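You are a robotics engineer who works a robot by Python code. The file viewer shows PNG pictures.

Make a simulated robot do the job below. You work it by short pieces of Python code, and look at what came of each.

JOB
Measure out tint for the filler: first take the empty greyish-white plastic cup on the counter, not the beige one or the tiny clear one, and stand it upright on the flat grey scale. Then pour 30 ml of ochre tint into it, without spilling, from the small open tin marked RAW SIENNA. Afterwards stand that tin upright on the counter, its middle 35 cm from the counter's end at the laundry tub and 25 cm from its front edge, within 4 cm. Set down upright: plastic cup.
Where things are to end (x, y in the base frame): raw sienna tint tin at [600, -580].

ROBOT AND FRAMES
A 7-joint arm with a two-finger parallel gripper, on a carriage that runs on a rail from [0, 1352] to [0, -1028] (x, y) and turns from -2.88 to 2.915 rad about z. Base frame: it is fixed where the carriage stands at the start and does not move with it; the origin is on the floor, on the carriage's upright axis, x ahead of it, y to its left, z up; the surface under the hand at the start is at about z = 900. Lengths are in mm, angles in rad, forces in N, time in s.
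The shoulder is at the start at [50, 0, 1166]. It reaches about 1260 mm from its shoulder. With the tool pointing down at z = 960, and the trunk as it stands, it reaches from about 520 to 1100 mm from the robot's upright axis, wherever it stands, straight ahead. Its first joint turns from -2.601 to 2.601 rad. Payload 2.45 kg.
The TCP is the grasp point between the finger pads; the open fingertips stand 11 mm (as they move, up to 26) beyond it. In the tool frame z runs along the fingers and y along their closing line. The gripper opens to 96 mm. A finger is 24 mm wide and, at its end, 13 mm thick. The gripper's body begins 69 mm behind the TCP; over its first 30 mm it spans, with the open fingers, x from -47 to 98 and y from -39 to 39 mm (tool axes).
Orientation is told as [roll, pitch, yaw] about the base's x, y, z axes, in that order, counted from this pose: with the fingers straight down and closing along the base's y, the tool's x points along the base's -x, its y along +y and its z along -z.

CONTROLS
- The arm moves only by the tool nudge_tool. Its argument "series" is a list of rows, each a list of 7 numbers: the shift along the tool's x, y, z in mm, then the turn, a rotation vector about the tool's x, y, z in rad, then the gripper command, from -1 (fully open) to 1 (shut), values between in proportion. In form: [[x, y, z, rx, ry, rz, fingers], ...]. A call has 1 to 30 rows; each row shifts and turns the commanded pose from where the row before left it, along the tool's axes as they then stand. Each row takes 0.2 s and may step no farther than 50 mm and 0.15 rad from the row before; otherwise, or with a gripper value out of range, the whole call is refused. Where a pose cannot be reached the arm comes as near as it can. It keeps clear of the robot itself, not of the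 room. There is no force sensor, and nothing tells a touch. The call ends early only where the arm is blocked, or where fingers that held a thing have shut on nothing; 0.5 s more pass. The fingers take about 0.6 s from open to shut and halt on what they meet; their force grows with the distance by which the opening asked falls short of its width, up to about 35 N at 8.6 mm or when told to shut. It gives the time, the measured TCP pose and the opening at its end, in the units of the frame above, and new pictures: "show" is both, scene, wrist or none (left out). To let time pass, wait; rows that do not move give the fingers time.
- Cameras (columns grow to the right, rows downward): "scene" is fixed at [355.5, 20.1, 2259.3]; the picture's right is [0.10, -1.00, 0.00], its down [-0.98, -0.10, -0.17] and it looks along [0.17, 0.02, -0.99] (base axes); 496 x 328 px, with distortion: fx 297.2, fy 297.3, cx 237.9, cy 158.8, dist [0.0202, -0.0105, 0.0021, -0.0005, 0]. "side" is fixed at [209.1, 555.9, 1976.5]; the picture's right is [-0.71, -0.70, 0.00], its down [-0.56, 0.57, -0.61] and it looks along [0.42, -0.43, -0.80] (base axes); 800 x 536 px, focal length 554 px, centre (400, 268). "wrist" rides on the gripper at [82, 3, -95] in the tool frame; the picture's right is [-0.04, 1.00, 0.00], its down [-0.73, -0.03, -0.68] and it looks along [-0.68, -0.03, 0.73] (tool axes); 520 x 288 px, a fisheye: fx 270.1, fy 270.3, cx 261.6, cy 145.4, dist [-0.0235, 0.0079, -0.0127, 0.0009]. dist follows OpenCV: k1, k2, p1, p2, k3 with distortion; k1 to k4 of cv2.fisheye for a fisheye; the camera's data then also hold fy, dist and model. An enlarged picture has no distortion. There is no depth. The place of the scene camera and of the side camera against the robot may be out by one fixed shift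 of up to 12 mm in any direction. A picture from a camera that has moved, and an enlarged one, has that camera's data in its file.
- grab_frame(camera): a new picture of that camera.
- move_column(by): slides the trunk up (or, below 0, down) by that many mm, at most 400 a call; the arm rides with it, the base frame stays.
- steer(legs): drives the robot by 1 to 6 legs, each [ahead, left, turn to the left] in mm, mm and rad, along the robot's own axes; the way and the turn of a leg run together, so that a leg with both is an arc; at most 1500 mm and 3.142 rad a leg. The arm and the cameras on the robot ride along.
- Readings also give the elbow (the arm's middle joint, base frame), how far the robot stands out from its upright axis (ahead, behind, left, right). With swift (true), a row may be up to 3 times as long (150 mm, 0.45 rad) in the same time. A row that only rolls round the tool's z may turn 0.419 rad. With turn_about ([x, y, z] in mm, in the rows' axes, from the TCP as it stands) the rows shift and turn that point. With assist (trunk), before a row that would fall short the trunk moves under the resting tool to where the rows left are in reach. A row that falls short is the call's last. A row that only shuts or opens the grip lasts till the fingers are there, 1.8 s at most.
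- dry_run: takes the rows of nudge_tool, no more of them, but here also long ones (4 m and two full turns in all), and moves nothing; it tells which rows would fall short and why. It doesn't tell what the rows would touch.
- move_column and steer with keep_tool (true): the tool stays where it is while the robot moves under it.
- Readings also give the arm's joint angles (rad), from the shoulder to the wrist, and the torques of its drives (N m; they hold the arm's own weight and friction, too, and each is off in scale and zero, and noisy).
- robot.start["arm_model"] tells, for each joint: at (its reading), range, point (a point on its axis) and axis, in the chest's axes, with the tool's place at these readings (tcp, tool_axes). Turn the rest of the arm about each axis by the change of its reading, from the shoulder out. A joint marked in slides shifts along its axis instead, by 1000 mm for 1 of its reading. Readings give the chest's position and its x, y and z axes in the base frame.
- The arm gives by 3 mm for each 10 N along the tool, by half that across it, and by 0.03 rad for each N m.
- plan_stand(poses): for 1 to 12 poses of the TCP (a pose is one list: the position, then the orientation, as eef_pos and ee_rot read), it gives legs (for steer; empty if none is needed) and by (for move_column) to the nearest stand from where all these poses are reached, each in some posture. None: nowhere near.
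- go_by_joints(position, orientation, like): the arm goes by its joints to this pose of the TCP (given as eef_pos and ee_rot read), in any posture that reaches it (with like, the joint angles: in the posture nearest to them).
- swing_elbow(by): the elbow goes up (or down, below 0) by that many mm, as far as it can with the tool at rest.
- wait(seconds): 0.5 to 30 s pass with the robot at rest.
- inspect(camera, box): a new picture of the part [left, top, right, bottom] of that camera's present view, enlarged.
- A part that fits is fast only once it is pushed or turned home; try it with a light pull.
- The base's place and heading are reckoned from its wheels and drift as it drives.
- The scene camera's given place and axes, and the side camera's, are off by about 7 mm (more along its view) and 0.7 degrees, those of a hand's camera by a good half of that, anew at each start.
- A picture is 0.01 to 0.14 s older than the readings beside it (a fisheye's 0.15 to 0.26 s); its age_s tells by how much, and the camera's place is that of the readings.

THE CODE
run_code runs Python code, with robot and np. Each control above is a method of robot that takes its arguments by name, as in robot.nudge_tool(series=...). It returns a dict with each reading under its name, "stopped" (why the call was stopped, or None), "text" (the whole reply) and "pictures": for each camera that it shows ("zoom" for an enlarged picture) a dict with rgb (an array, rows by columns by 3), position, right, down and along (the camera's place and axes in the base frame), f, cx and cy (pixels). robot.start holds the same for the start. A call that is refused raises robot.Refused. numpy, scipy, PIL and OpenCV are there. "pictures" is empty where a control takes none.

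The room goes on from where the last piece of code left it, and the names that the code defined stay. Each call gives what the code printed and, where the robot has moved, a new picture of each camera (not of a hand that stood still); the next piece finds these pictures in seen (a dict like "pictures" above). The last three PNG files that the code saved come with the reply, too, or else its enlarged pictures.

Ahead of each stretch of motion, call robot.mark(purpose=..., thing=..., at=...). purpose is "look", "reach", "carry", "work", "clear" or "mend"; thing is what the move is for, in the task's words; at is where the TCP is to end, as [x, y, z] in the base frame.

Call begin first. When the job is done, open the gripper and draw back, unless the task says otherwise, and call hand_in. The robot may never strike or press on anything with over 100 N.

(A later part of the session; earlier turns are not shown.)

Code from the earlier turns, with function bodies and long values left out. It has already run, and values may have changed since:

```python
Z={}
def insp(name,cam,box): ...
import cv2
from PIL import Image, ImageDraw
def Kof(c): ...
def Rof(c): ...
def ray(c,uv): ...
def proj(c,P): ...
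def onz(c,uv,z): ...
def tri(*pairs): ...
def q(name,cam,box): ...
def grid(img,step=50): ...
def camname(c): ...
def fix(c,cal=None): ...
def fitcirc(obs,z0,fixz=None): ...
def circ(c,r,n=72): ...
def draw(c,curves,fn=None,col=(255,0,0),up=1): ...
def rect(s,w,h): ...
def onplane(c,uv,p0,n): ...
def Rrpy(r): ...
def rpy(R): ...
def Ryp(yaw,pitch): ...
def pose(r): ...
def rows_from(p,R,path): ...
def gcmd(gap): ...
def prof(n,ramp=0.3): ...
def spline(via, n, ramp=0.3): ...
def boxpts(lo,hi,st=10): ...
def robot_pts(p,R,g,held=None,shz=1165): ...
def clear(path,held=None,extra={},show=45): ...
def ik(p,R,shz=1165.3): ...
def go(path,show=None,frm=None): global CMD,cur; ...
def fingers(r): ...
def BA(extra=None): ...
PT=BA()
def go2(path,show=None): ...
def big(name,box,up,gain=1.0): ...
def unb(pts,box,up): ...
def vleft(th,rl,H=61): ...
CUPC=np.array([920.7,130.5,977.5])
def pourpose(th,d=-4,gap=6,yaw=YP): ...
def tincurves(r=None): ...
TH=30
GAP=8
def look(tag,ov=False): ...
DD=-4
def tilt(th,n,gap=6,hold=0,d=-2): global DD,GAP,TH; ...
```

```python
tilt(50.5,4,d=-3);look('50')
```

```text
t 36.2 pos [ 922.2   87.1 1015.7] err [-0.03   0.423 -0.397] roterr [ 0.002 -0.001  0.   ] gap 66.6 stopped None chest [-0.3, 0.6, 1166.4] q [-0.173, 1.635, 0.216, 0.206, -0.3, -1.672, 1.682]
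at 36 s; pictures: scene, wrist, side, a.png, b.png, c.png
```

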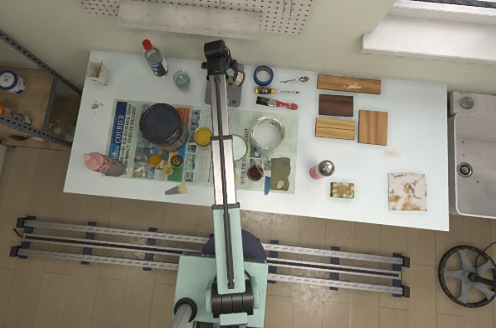

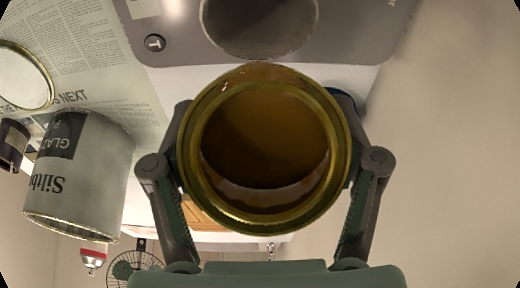

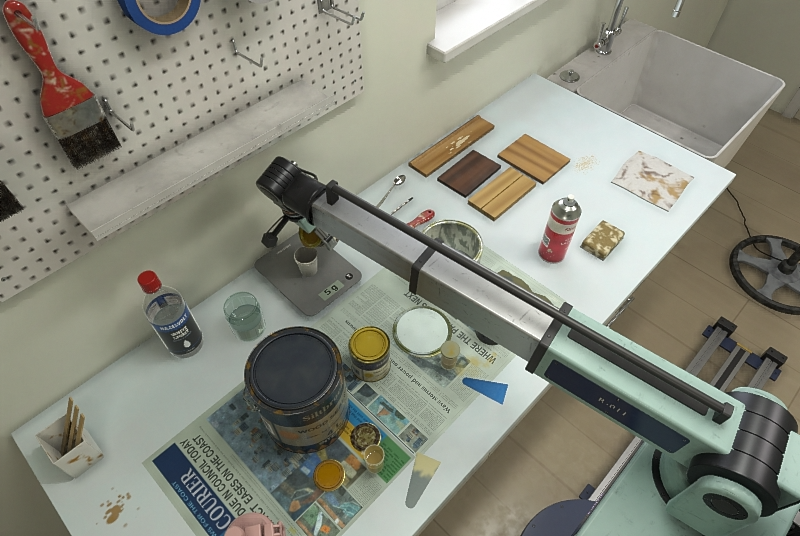

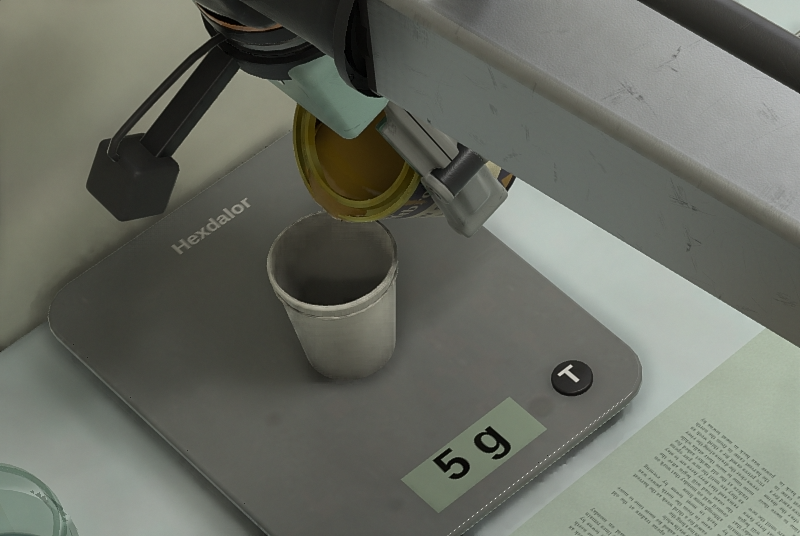

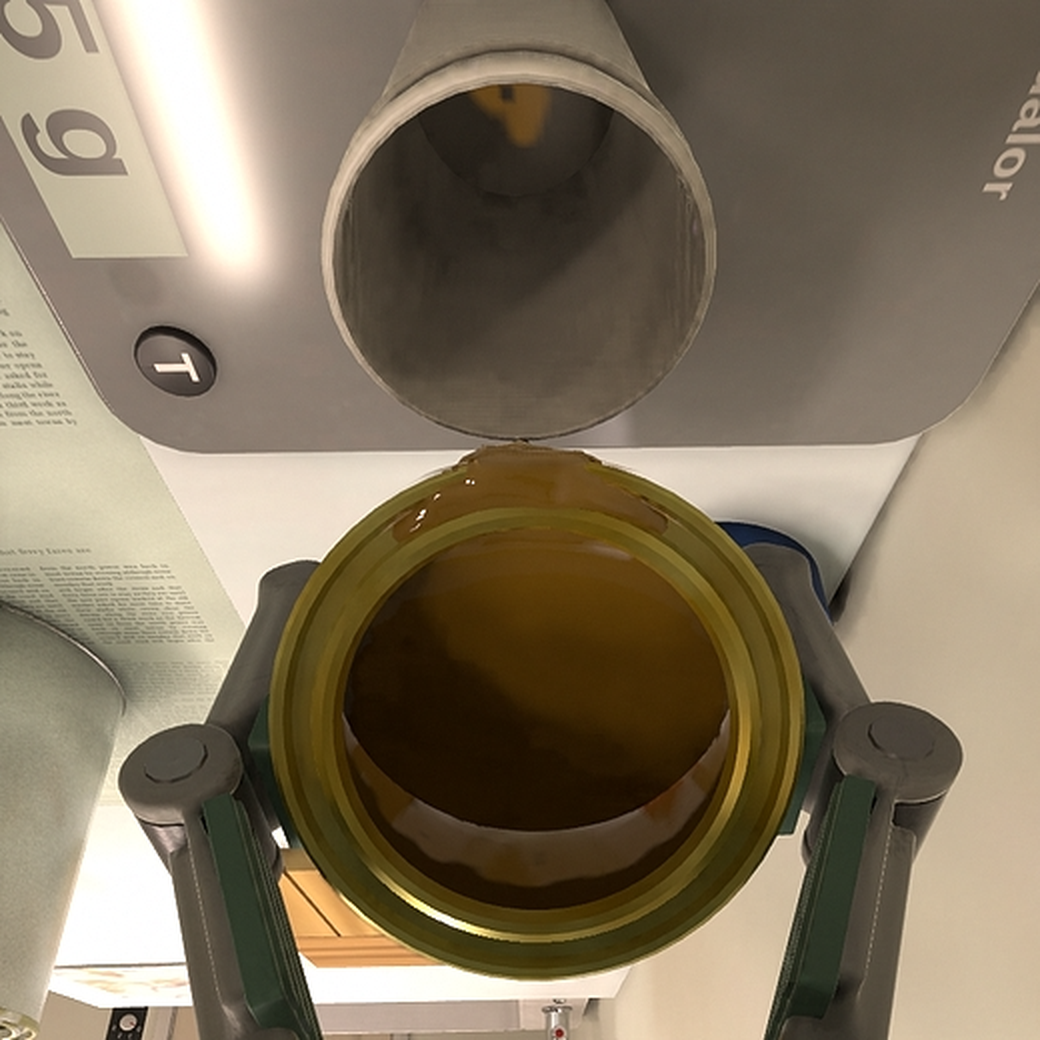

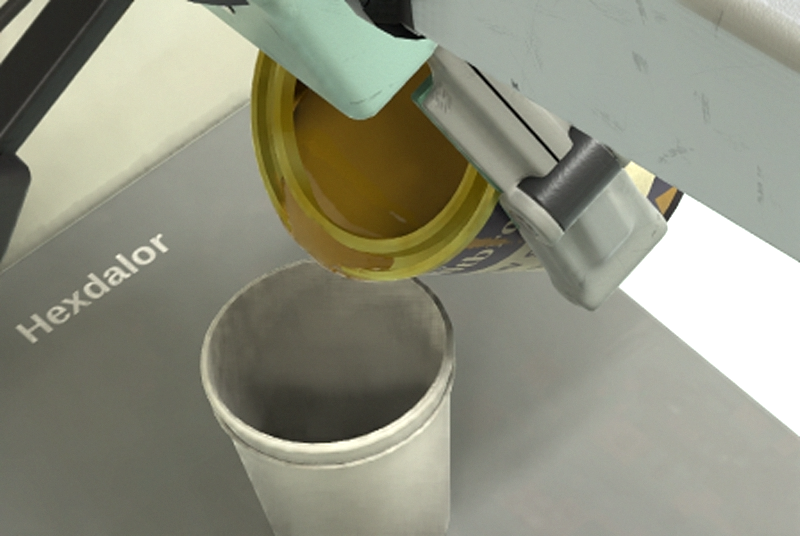

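```python
import time
DQ=np.array([PT['dBL'],PT['dBR'],PT['dFR'],PT['dFL']])
def disp():
    r=robot.inspect(camera='side',box=[305,270,360,310]); c=r['pictures']['zoom']
    H=cv2.getPerspectiveTransform(proj(fix(c),DQ).astype(np.float32),np.float32([[0,0],[200,0],[200,80],[0,80]]))
    return cv2.warpPerspective(c['rgb'],H,(200,80)),r
t0=time.time();tilt(53.5,4,d=-3);t1=time.time()
d1,r=disp();print(r['text'],r.keys(),t1-t0,time.time()-t1)
look('53');d2,r=disp()
im=Image.open('a.png');im.paste(Image.fromarray(np.vstack([d1,d2])),(0,376));im.save('a.png')
```

```text
t 40.3 pos [ 921.2   89.6 1015. ] err [-1.008  2.29  -0.883] roterr [ 0.003 -0.002  0.003] gap 66.6 stopped None chest [-0.4, 0.7, 1166.4] q [-0.187, 1.63, 0.218, 0.208, -0.353, -1.677, 1.693]
13.40 times; it has an f, cx and cy of its own dict_keys(['stopped', 'text', '13.40 times; it has an f, cx and cy of its own', 'pictures']) 30.165170907974243 1.2648591995239258
at 41 s; pictures: scene, wrist, side, b.png, c.png, a.png
```

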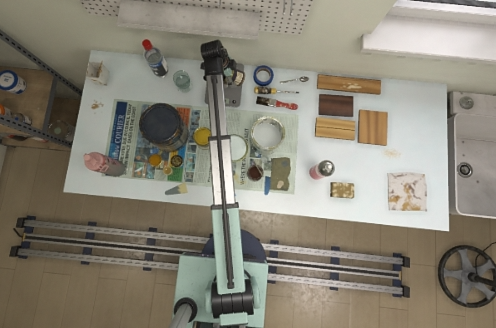

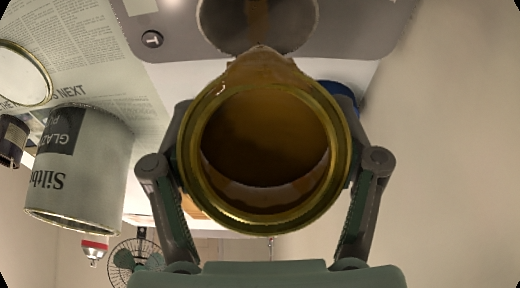

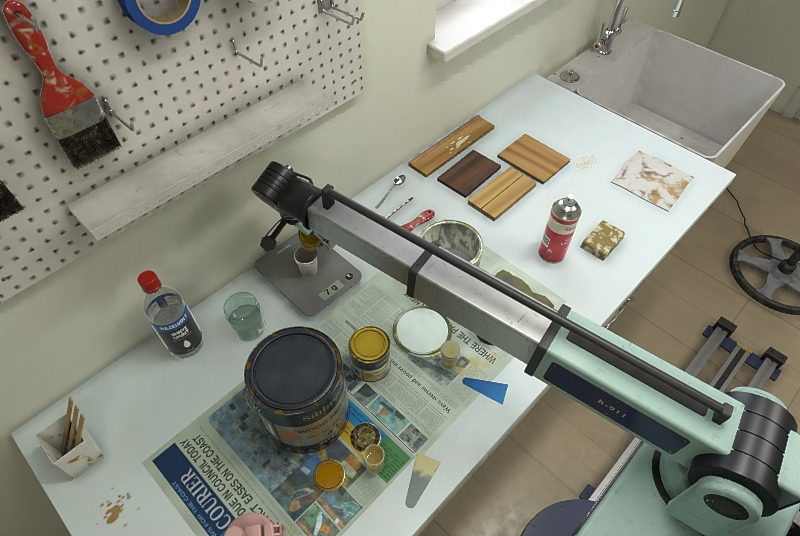

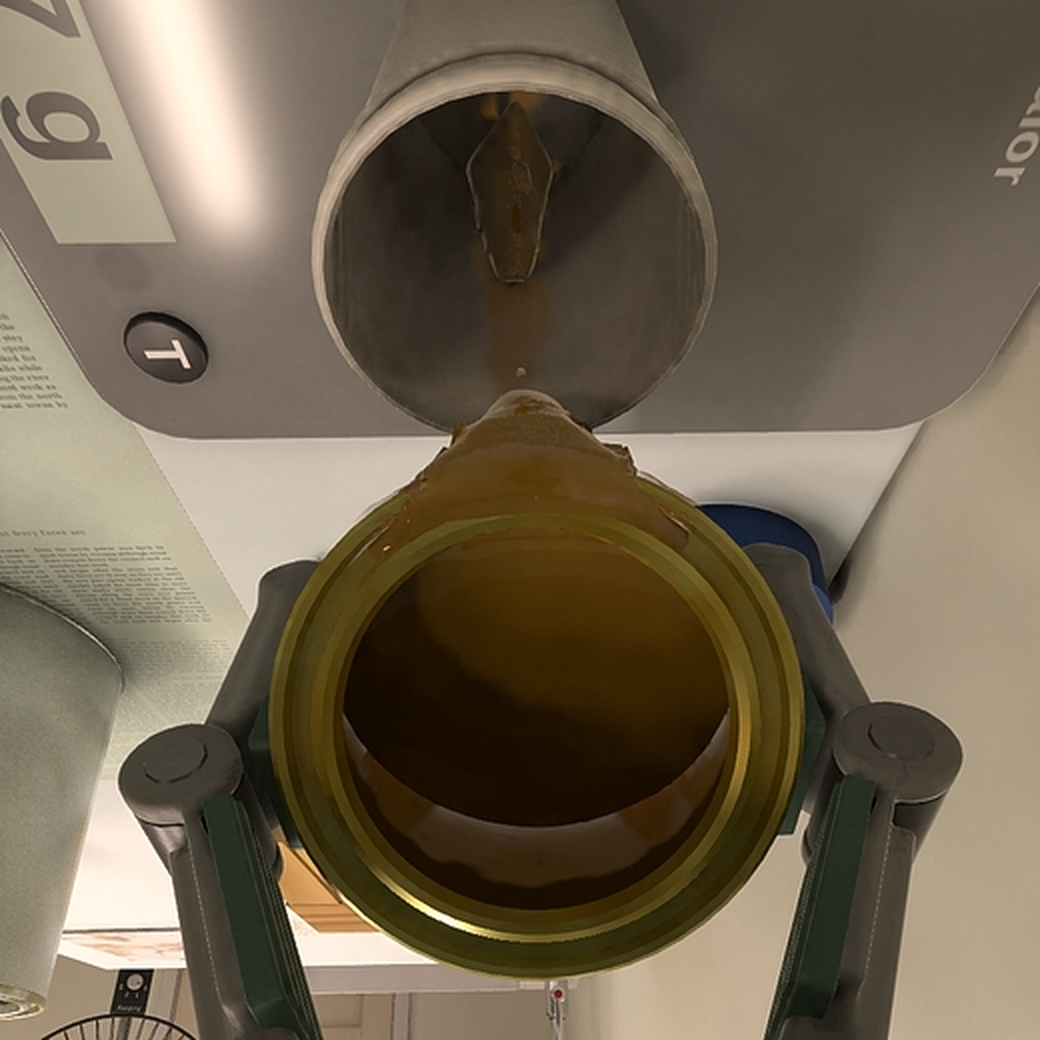

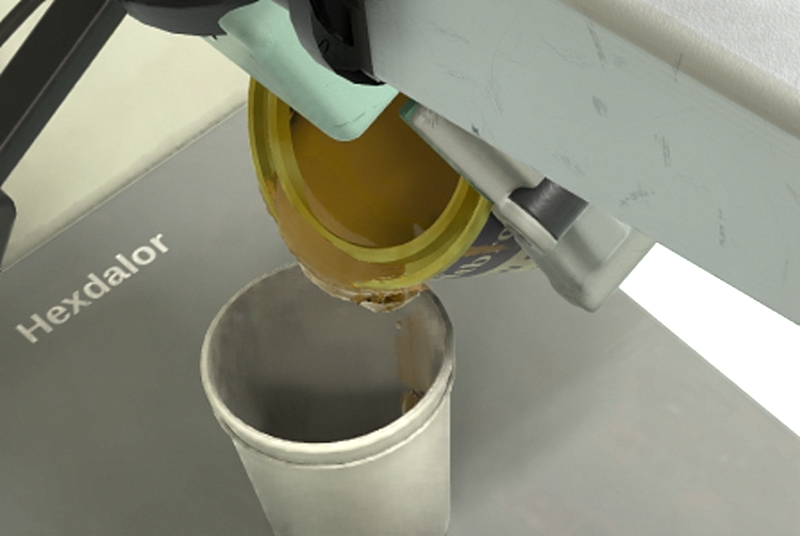

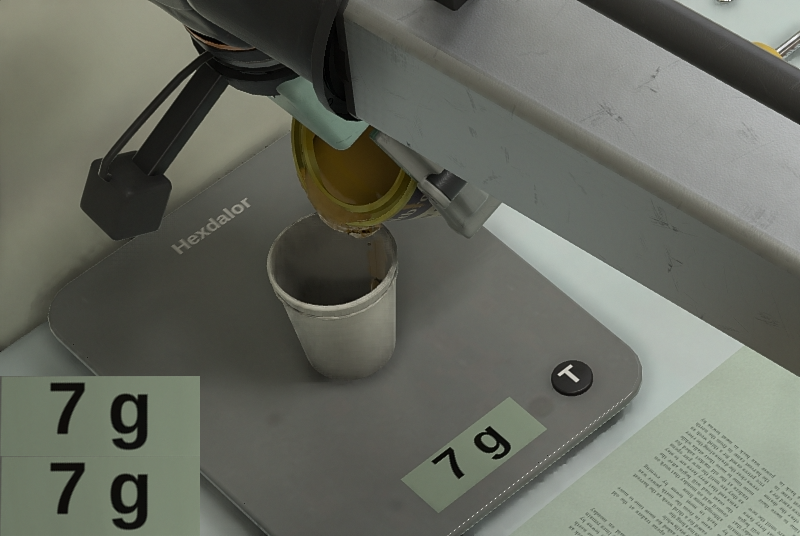

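```python
print('drip tip',tri((fix(Z['wp53']),(261,196)),(fix(Z['sq53']),(385,311))),'stain top',tri((fix(Z['wp53']),(260,187)),(fix(Z['sq53']),(400,324))))
tilt(53.5,4,d=7,gap=5);look('53b')
```

```text
drip tip (array([920.22 , 115.115, 977.394]), [0.1, 0.1]) stain top (array([920.046, 112.258, 970.363]), [0.1, 0.1])
t 45.3 pos [ 920.5   98.9 1022.8] err [-1.359  1.596  0.761] roterr [ 0.001 -0.004  0.003] gap 66.6 stopped None chest [-0.4, 0.6, 1166.4] q [-0.199, 1.637, 0.218, 0.208, -0.354, -1.686, 1.702]
at 45 s; pictures: scene, wrist, side, a.png, b.png, c.png
```

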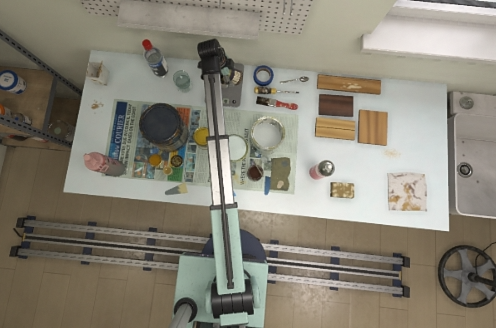

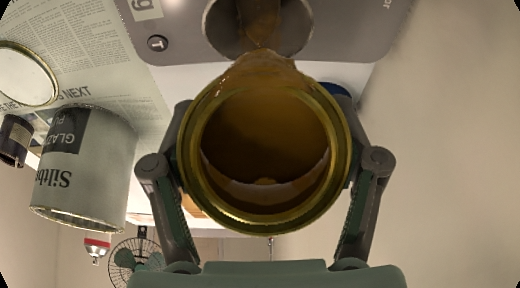

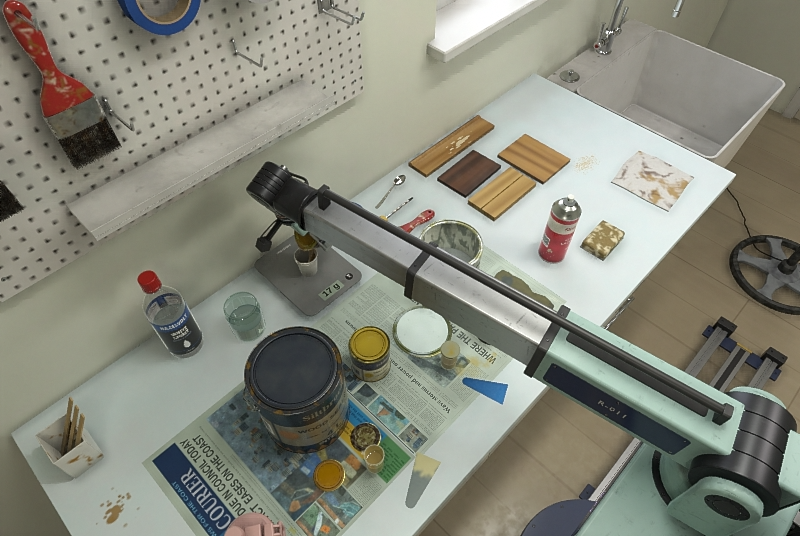

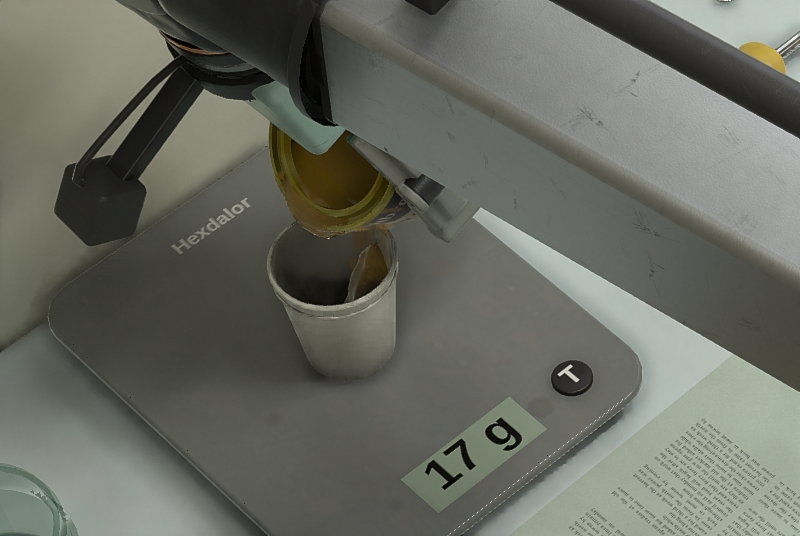

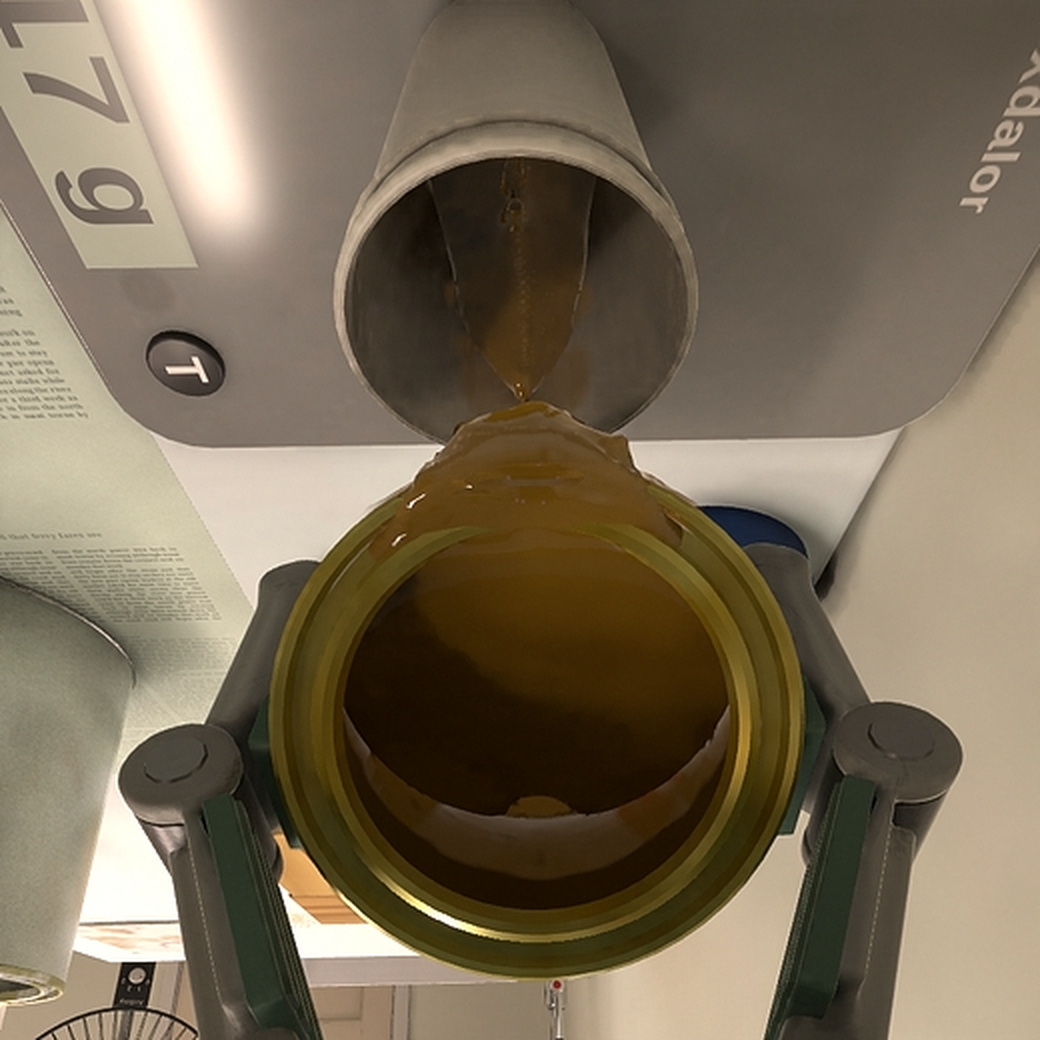

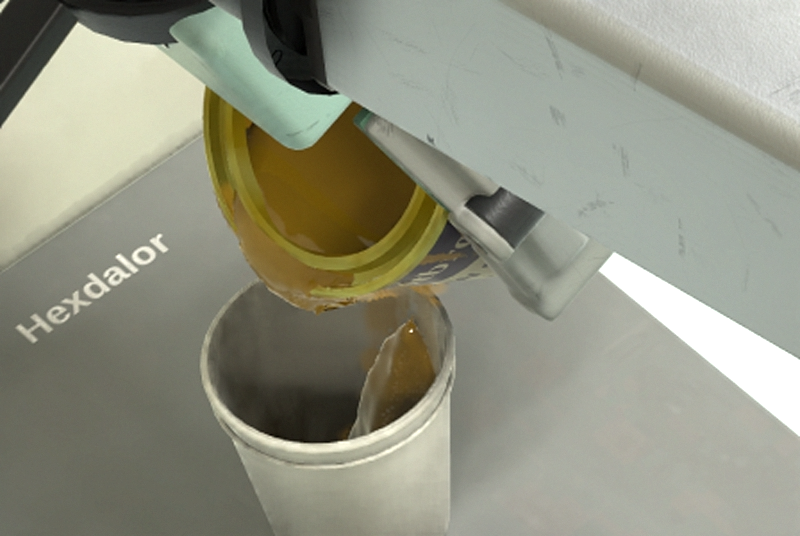

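```python
tilt(55,3,d=12,gap=5);look('55')
```

```text
t 47.0 pos [ 921.9  103.6 1024.8] err [ 0.228  0.941 -0.32 ] roterr [-0.001  0.002  0.   ] gap 66.6 stopped None chest [-0.3, 0.7, 1166.4] q [-0.209, 1.639, 0.22, 0.209, -0.384, -1.7, 1.707]
at 47 s; pictures: scene, wrist, side, a.png, b.png, c.png
```

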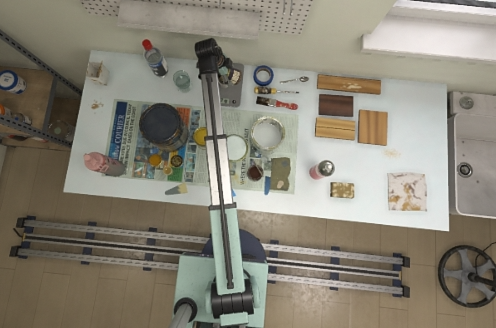

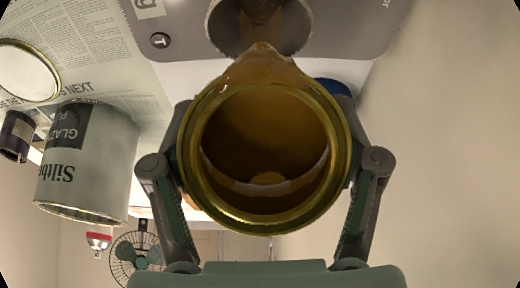

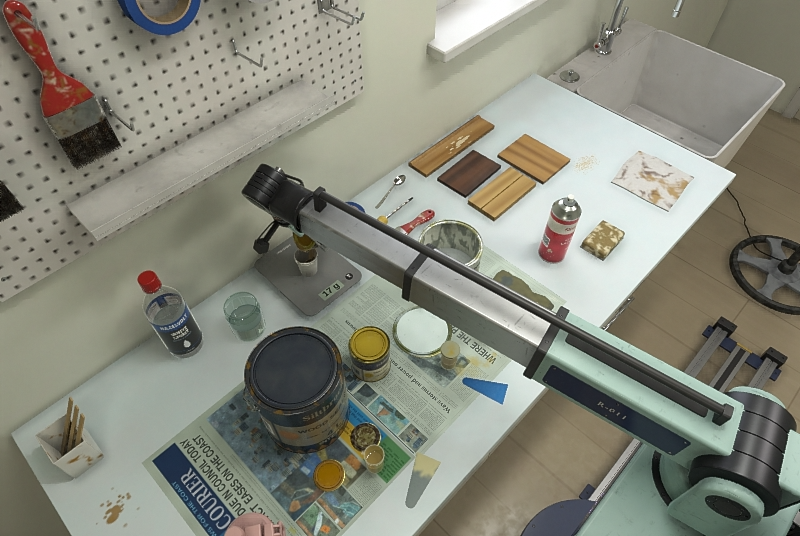

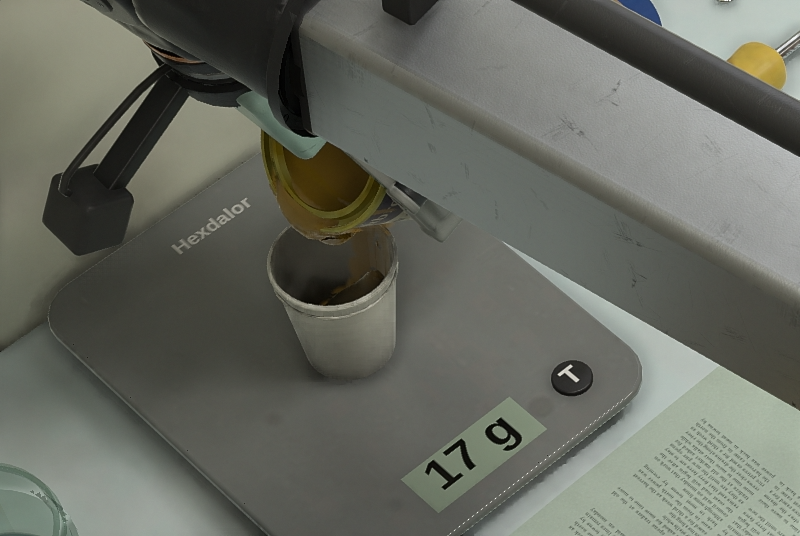

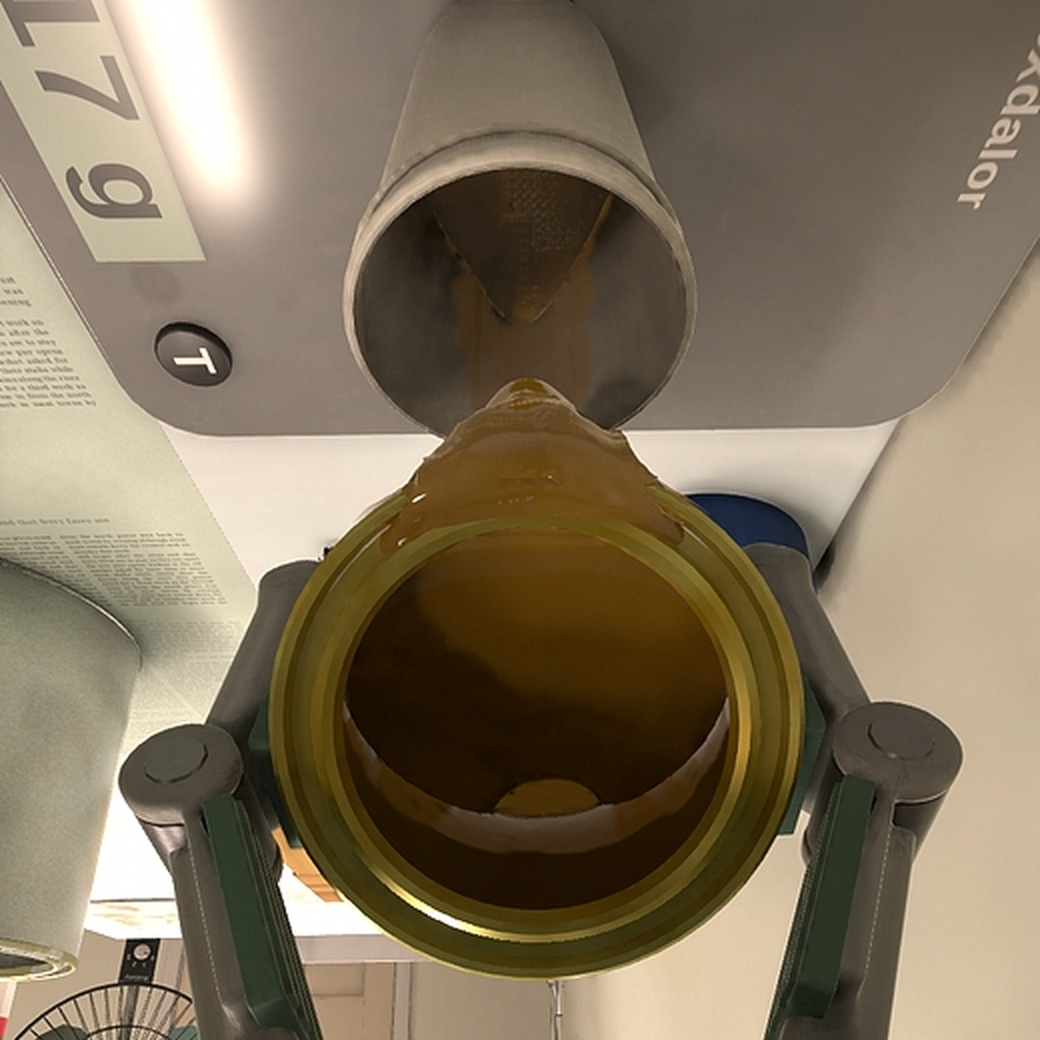

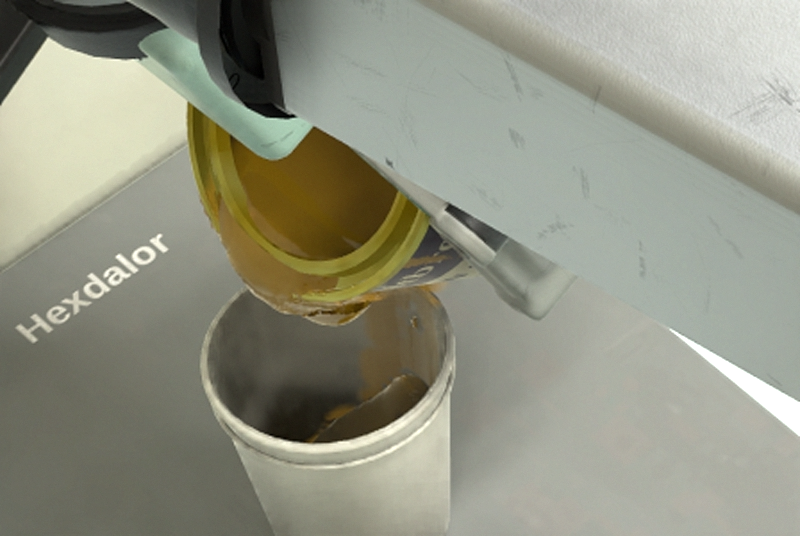

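```python
print('drip tip',tri((fix(Z['wp55']),(262,190)),(fix(Z['sq55']),(335,326))))
tilt(56,6,d=12,gap=5);look('56')
```

```text
drip tip (array([919.499, 128.321, 984.485]), [0.1, 0.1])
t 51.5 pos [ 921.3  103.4 1024.1] err [-0.363  0.487 -0.638] roterr [0.003 0.001 0.002] gap 66.6 stopped None chest [-0.4, 0.6, 1166.4] q [-0.213, 1.635, 0.22, 0.209, -0.398, -1.7, 1.709]
at 51 s; pictures: scene, wrist, side, a.png, b.png, c.png
```

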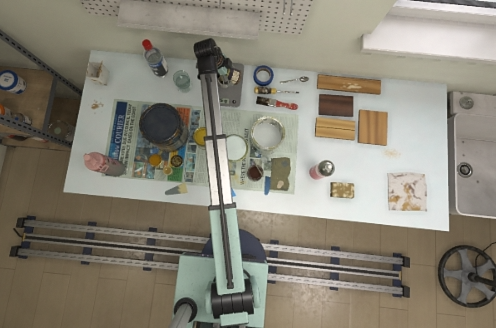

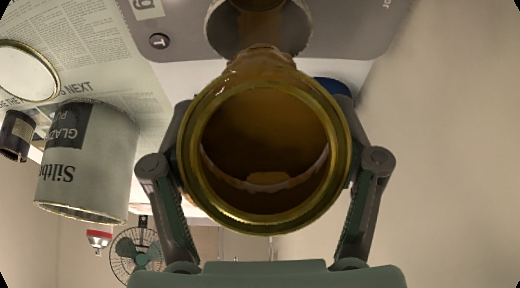

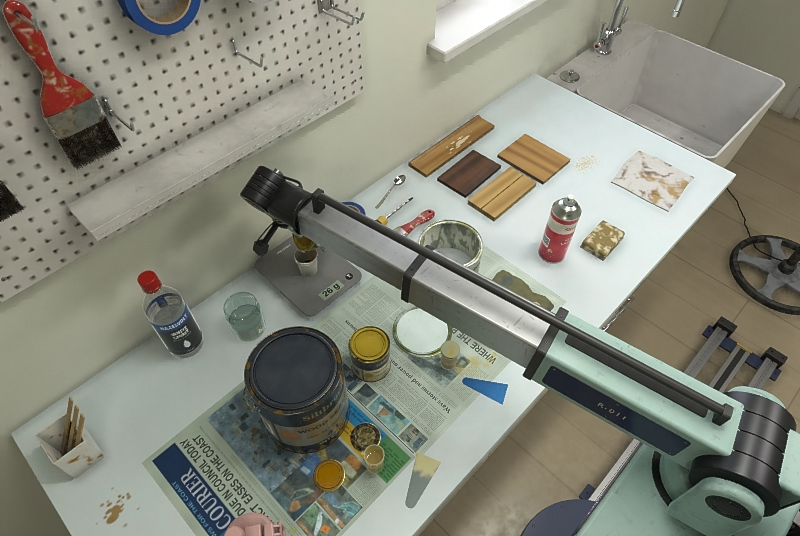

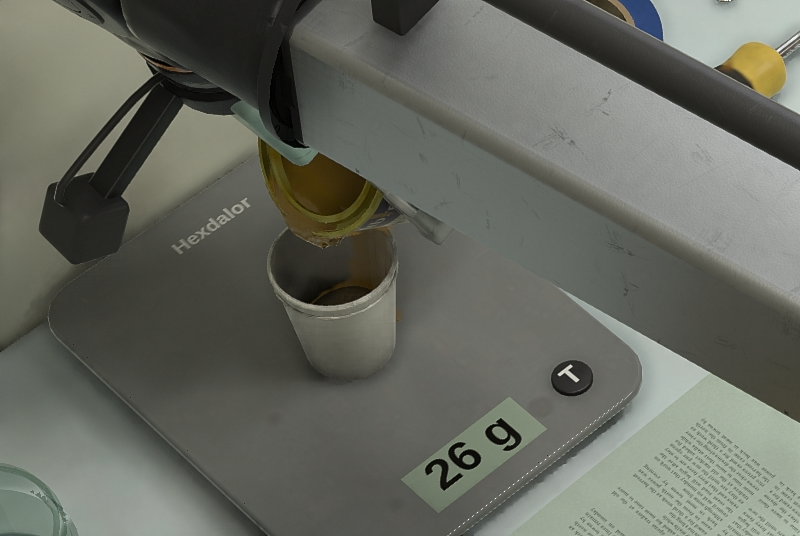

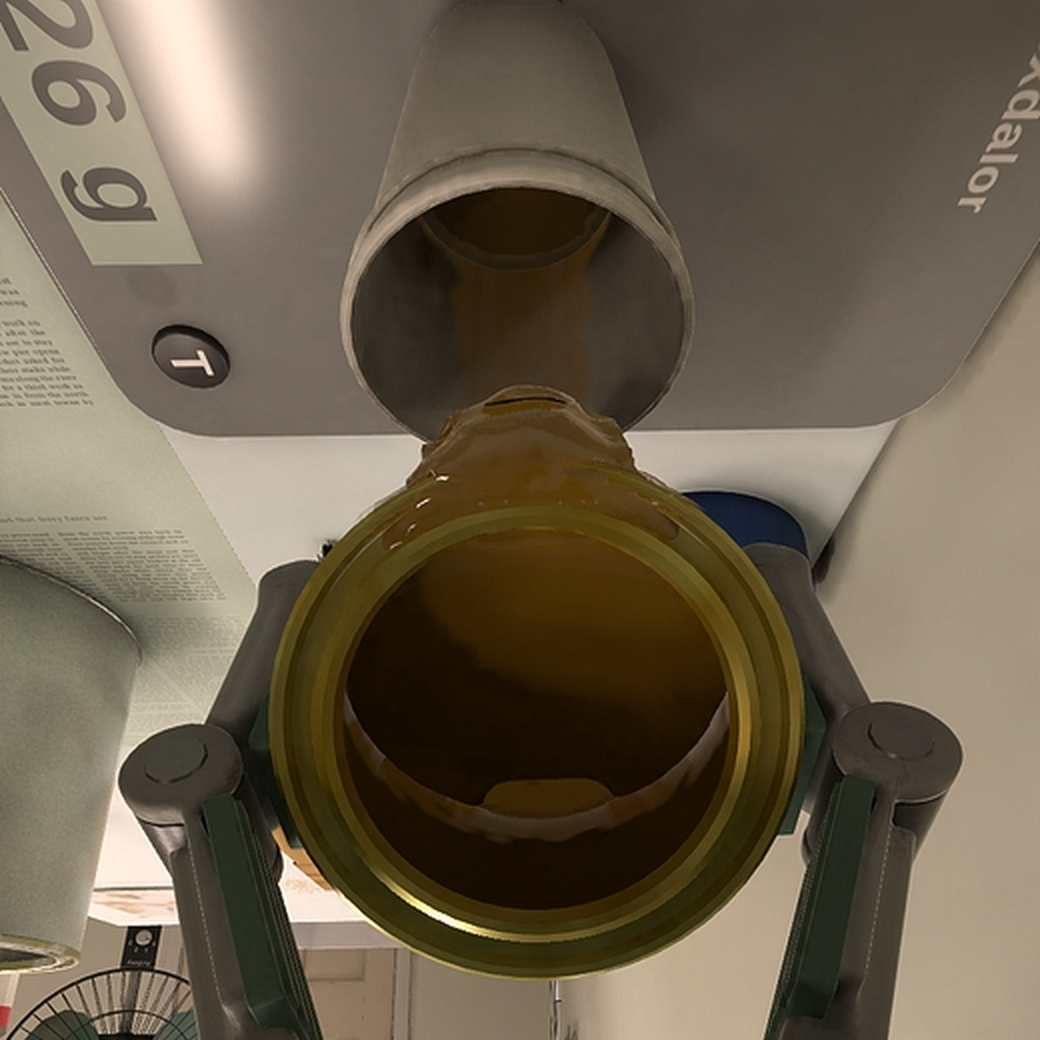

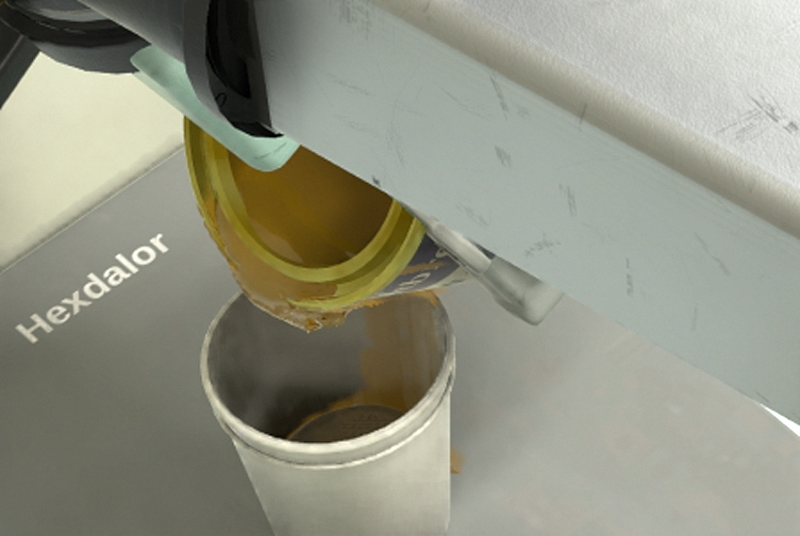

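```python
print('drop',onz(fix(Z['sq56']),(455,462),917.3))
def rin(z): return 17.5+(z-918.8)/(975-918.8)*(24.9-17.5)
def vol(z): 
    r=rin(z); return np.pi/3*(z-918.8)*(17.5**2+17.5*r+r*r)/1000
def level(name,pts):
    out=[]
    for u in pts:
        zs=np.arange(919,965,0.05); c=fix(Z[name]); d=ray(c,u); P=c['position']+d*((zs-c['position'][2])/d[2])[:,None]
        e=np.hypot(P[:,0]-920.7,P[:,1]-130.7)-rin(zs); i=np.argmax(e<0); out.append((round(zs[i],1),round(vol(zs[i]),1)))
    return [(float(a),float(b)) for a,b in out]
print(level('sq56',[(365,404),(320,415),(290,435),(400,410)]))
print('wrist outer',level('wp56',[(257,134),(222,121),(295,121)]),'inner',level('wp56',[(257,127)]))
print('wrist rim',fitcirc([('wp56',[(169,160),(347,160),(190,202),(325,205),(195,102),(322,104)])],976,976))
a=draw(Z['sq56'],[circ([920.7,130.7,z],rin(z)) for z in (930,935,940,945)],up=3,col=(0,255,255)).crop((550,850,1500,1500)); a.point(lambda v:min(255,v*1.8)).save('a.png')
a=draw(Z['wp56'],[circ([920.7,130.7,z],rin(z)) for z in (930,935,940,945,977.5)],up=4,col=(0,255,255)).crop((600,250,1450,900)); a.point(lambda v:min(255,v*1.8)).save('b.png')
big('sq56',(183,270,520,520),3,1.8).save('c.png')
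```

```text
drop [918.723 105.97  917.3  ]
[(934.0, 16.4), (933.2, 15.4), (932.8, 14.9), (934.3, 16.7)]
wrist outer [(934.3, 16.7), (934.6, 17.1), (934.9, 17.4)] inner [(930.8, 12.6)]
wrist rim (array([920.265, 130.219, 976.   ,  27.189]), array([ 0.2,  0. , -0.3,  0.2,  0.2, -0.3,  0. ]))
at 51 s; pictures: a.png, b.png, c.png
```

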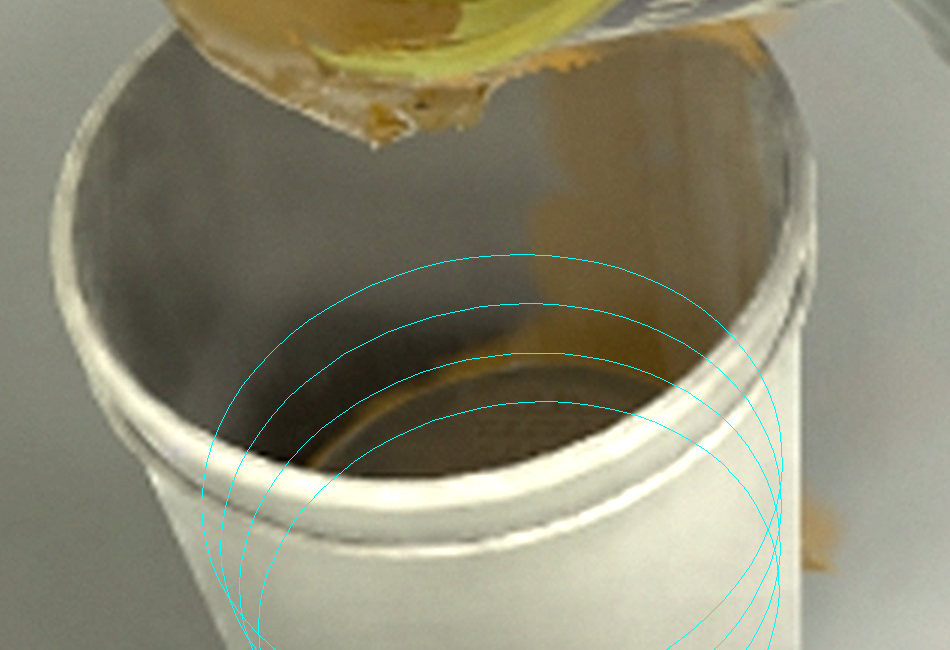

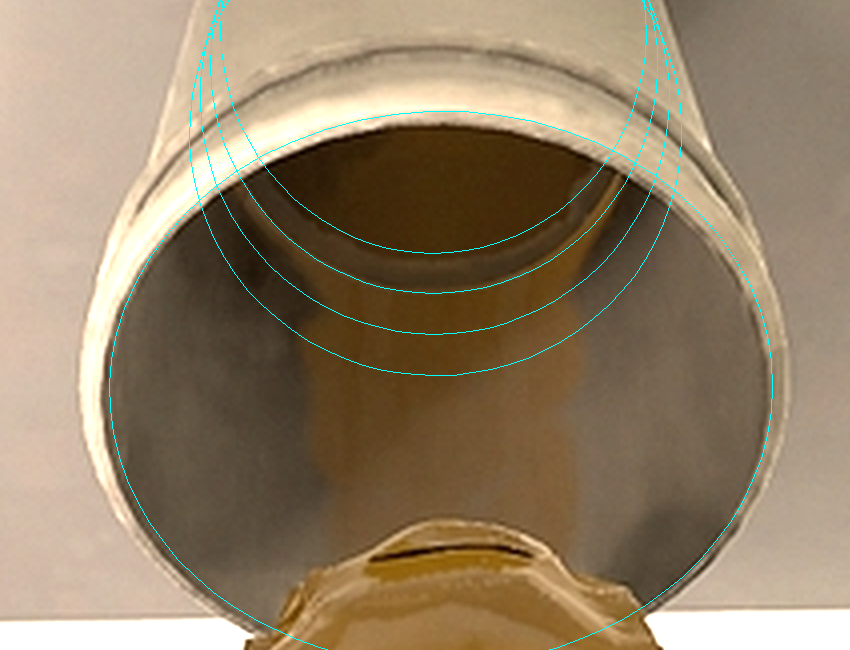

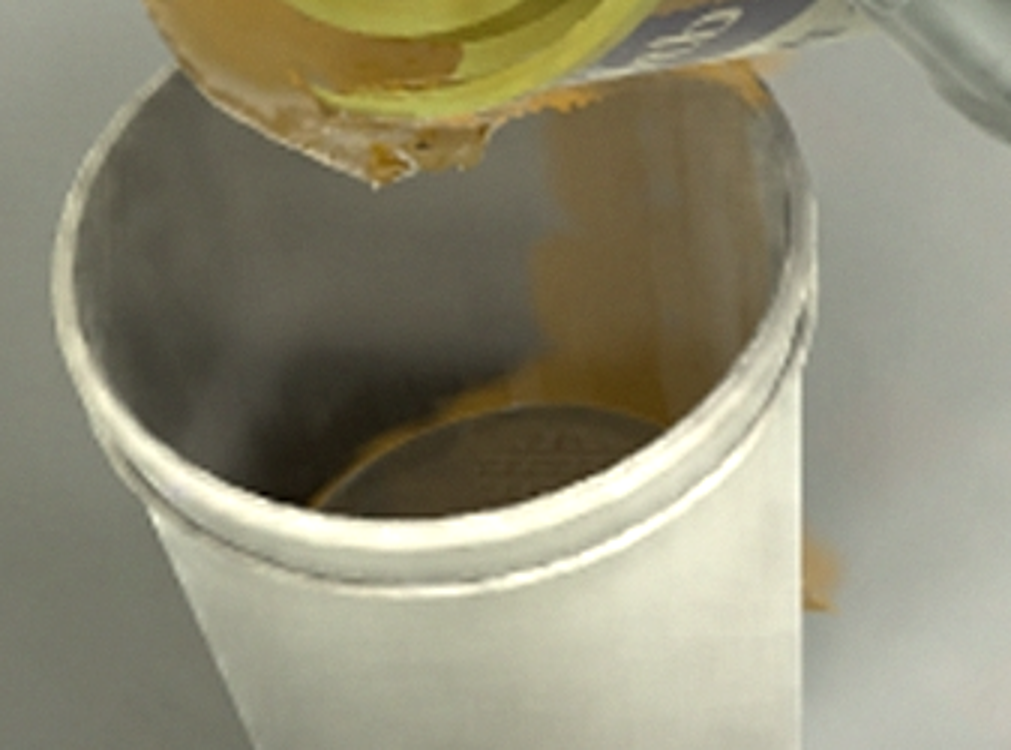

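```python
tilt(57,3,d=12,gap=5,hold=10);look('57')
def lv(tag,zs=(935,940,945,950)):
    a=draw(Z['sq'+tag],[circ([920.7,130.7,z],rin(z))[::1] for z in zs],up=3,col=(0,140,140)).crop((550,850,1500,1500)); a.point(lambda v:min(255,v*1.8)).save('c.png')
lv('57')
```

```text
t 54.1 pos [ 921.6  103.3 1024.1] err [-0.054  0.121 -0.279] roterr [ 0.001 -0.002  0.003] gap 66.6 stopped None chest [-0.3, 0.6, 1166.4] q [-0.218, 1.634, 0.222, 0.211, -0.415, -1.702, 1.712]
at 54 s; pictures: scene, wrist, side, a.png, b.png, c.png
```

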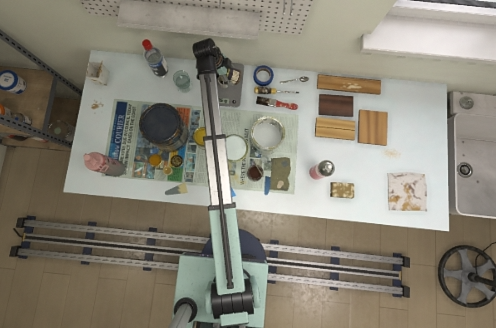

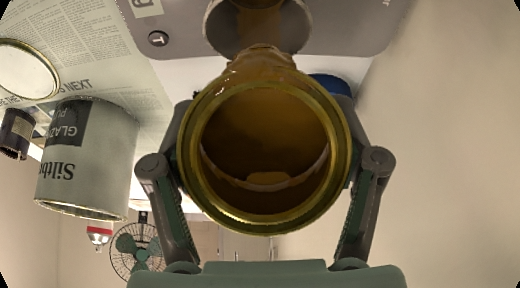

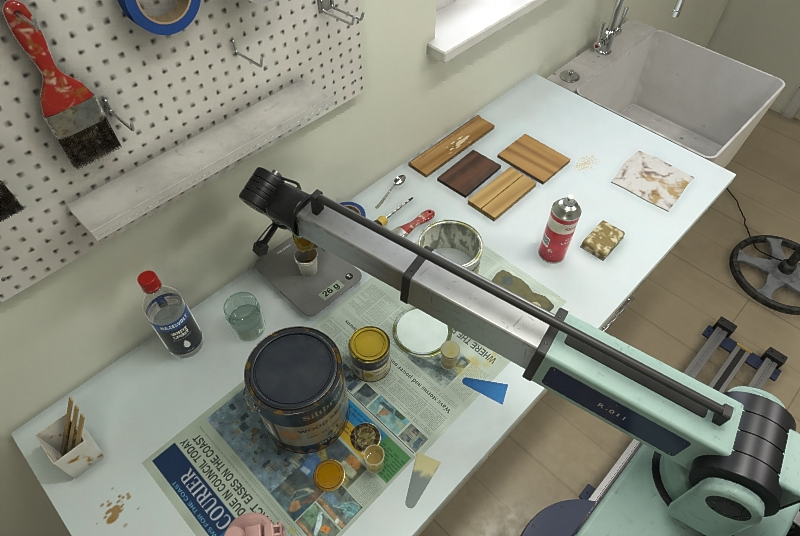

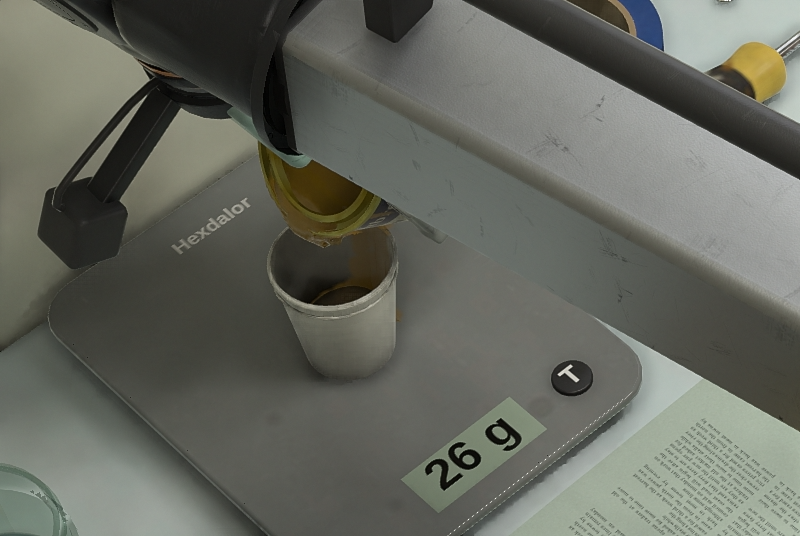

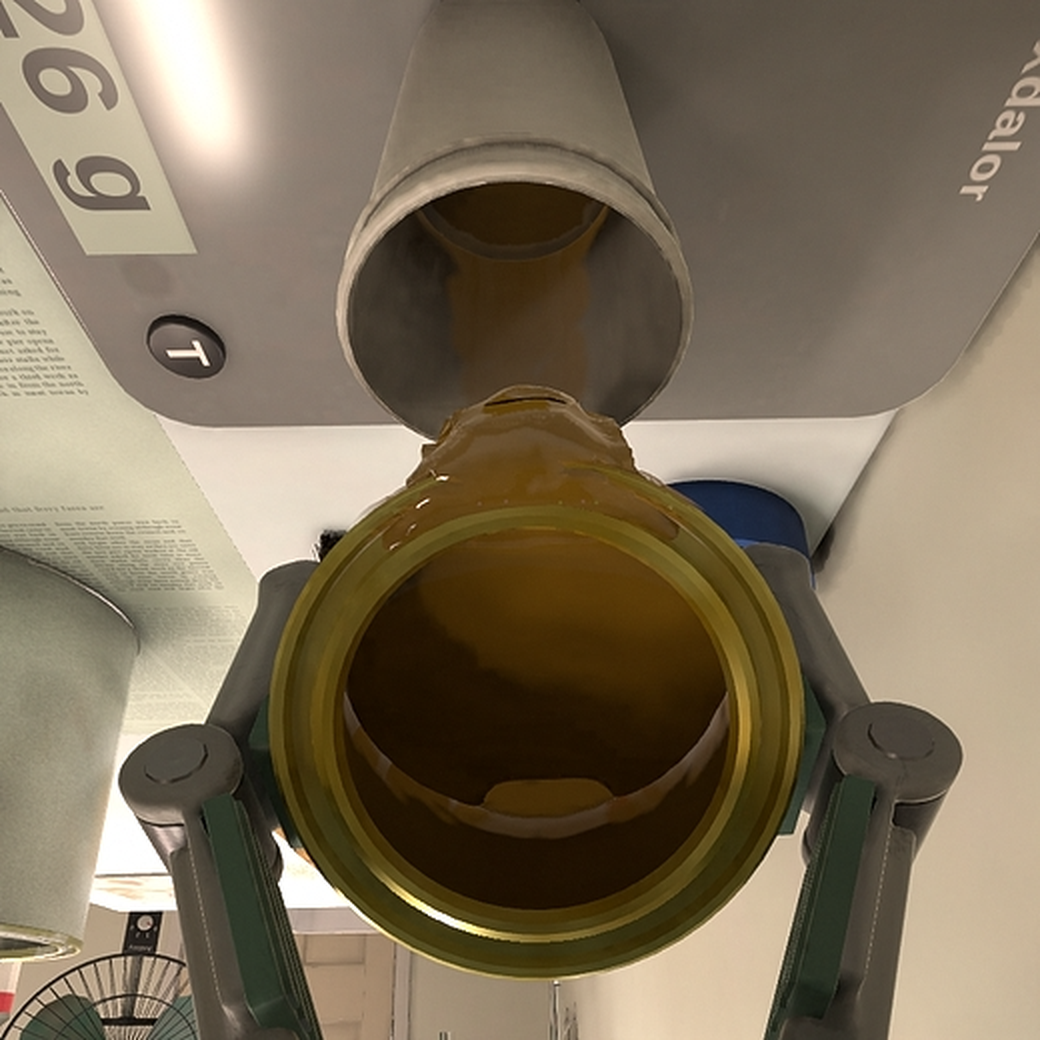

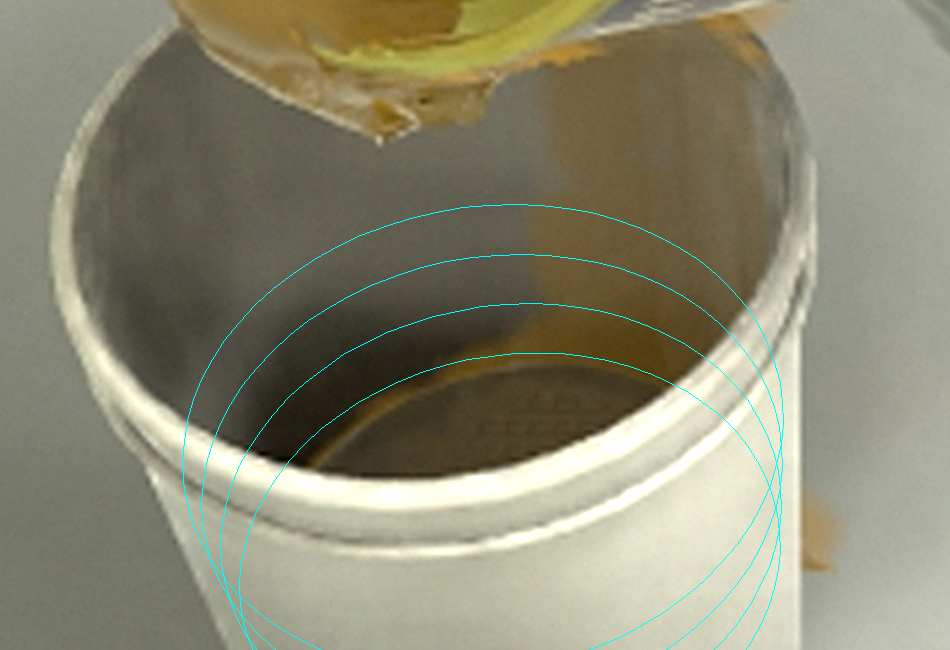

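```python
tilt(58,1,d=12,gap=5,hold=8);look('58');lv('58')
```

```text
t 56.0 pos [ 919.9  104.9 1023.4] err [-1.744  1.443 -0.64 ] roterr [-0.001 -0.001  0.001] gap 66.6 stopped None chest [-0.3, 0.6, 1166.4] q [-0.223, 1.632, 0.22, 0.209, -0.431, -1.703, 1.716]
at 56 s; pictures: scene, wrist, side, a.png, b.png, c.png
```

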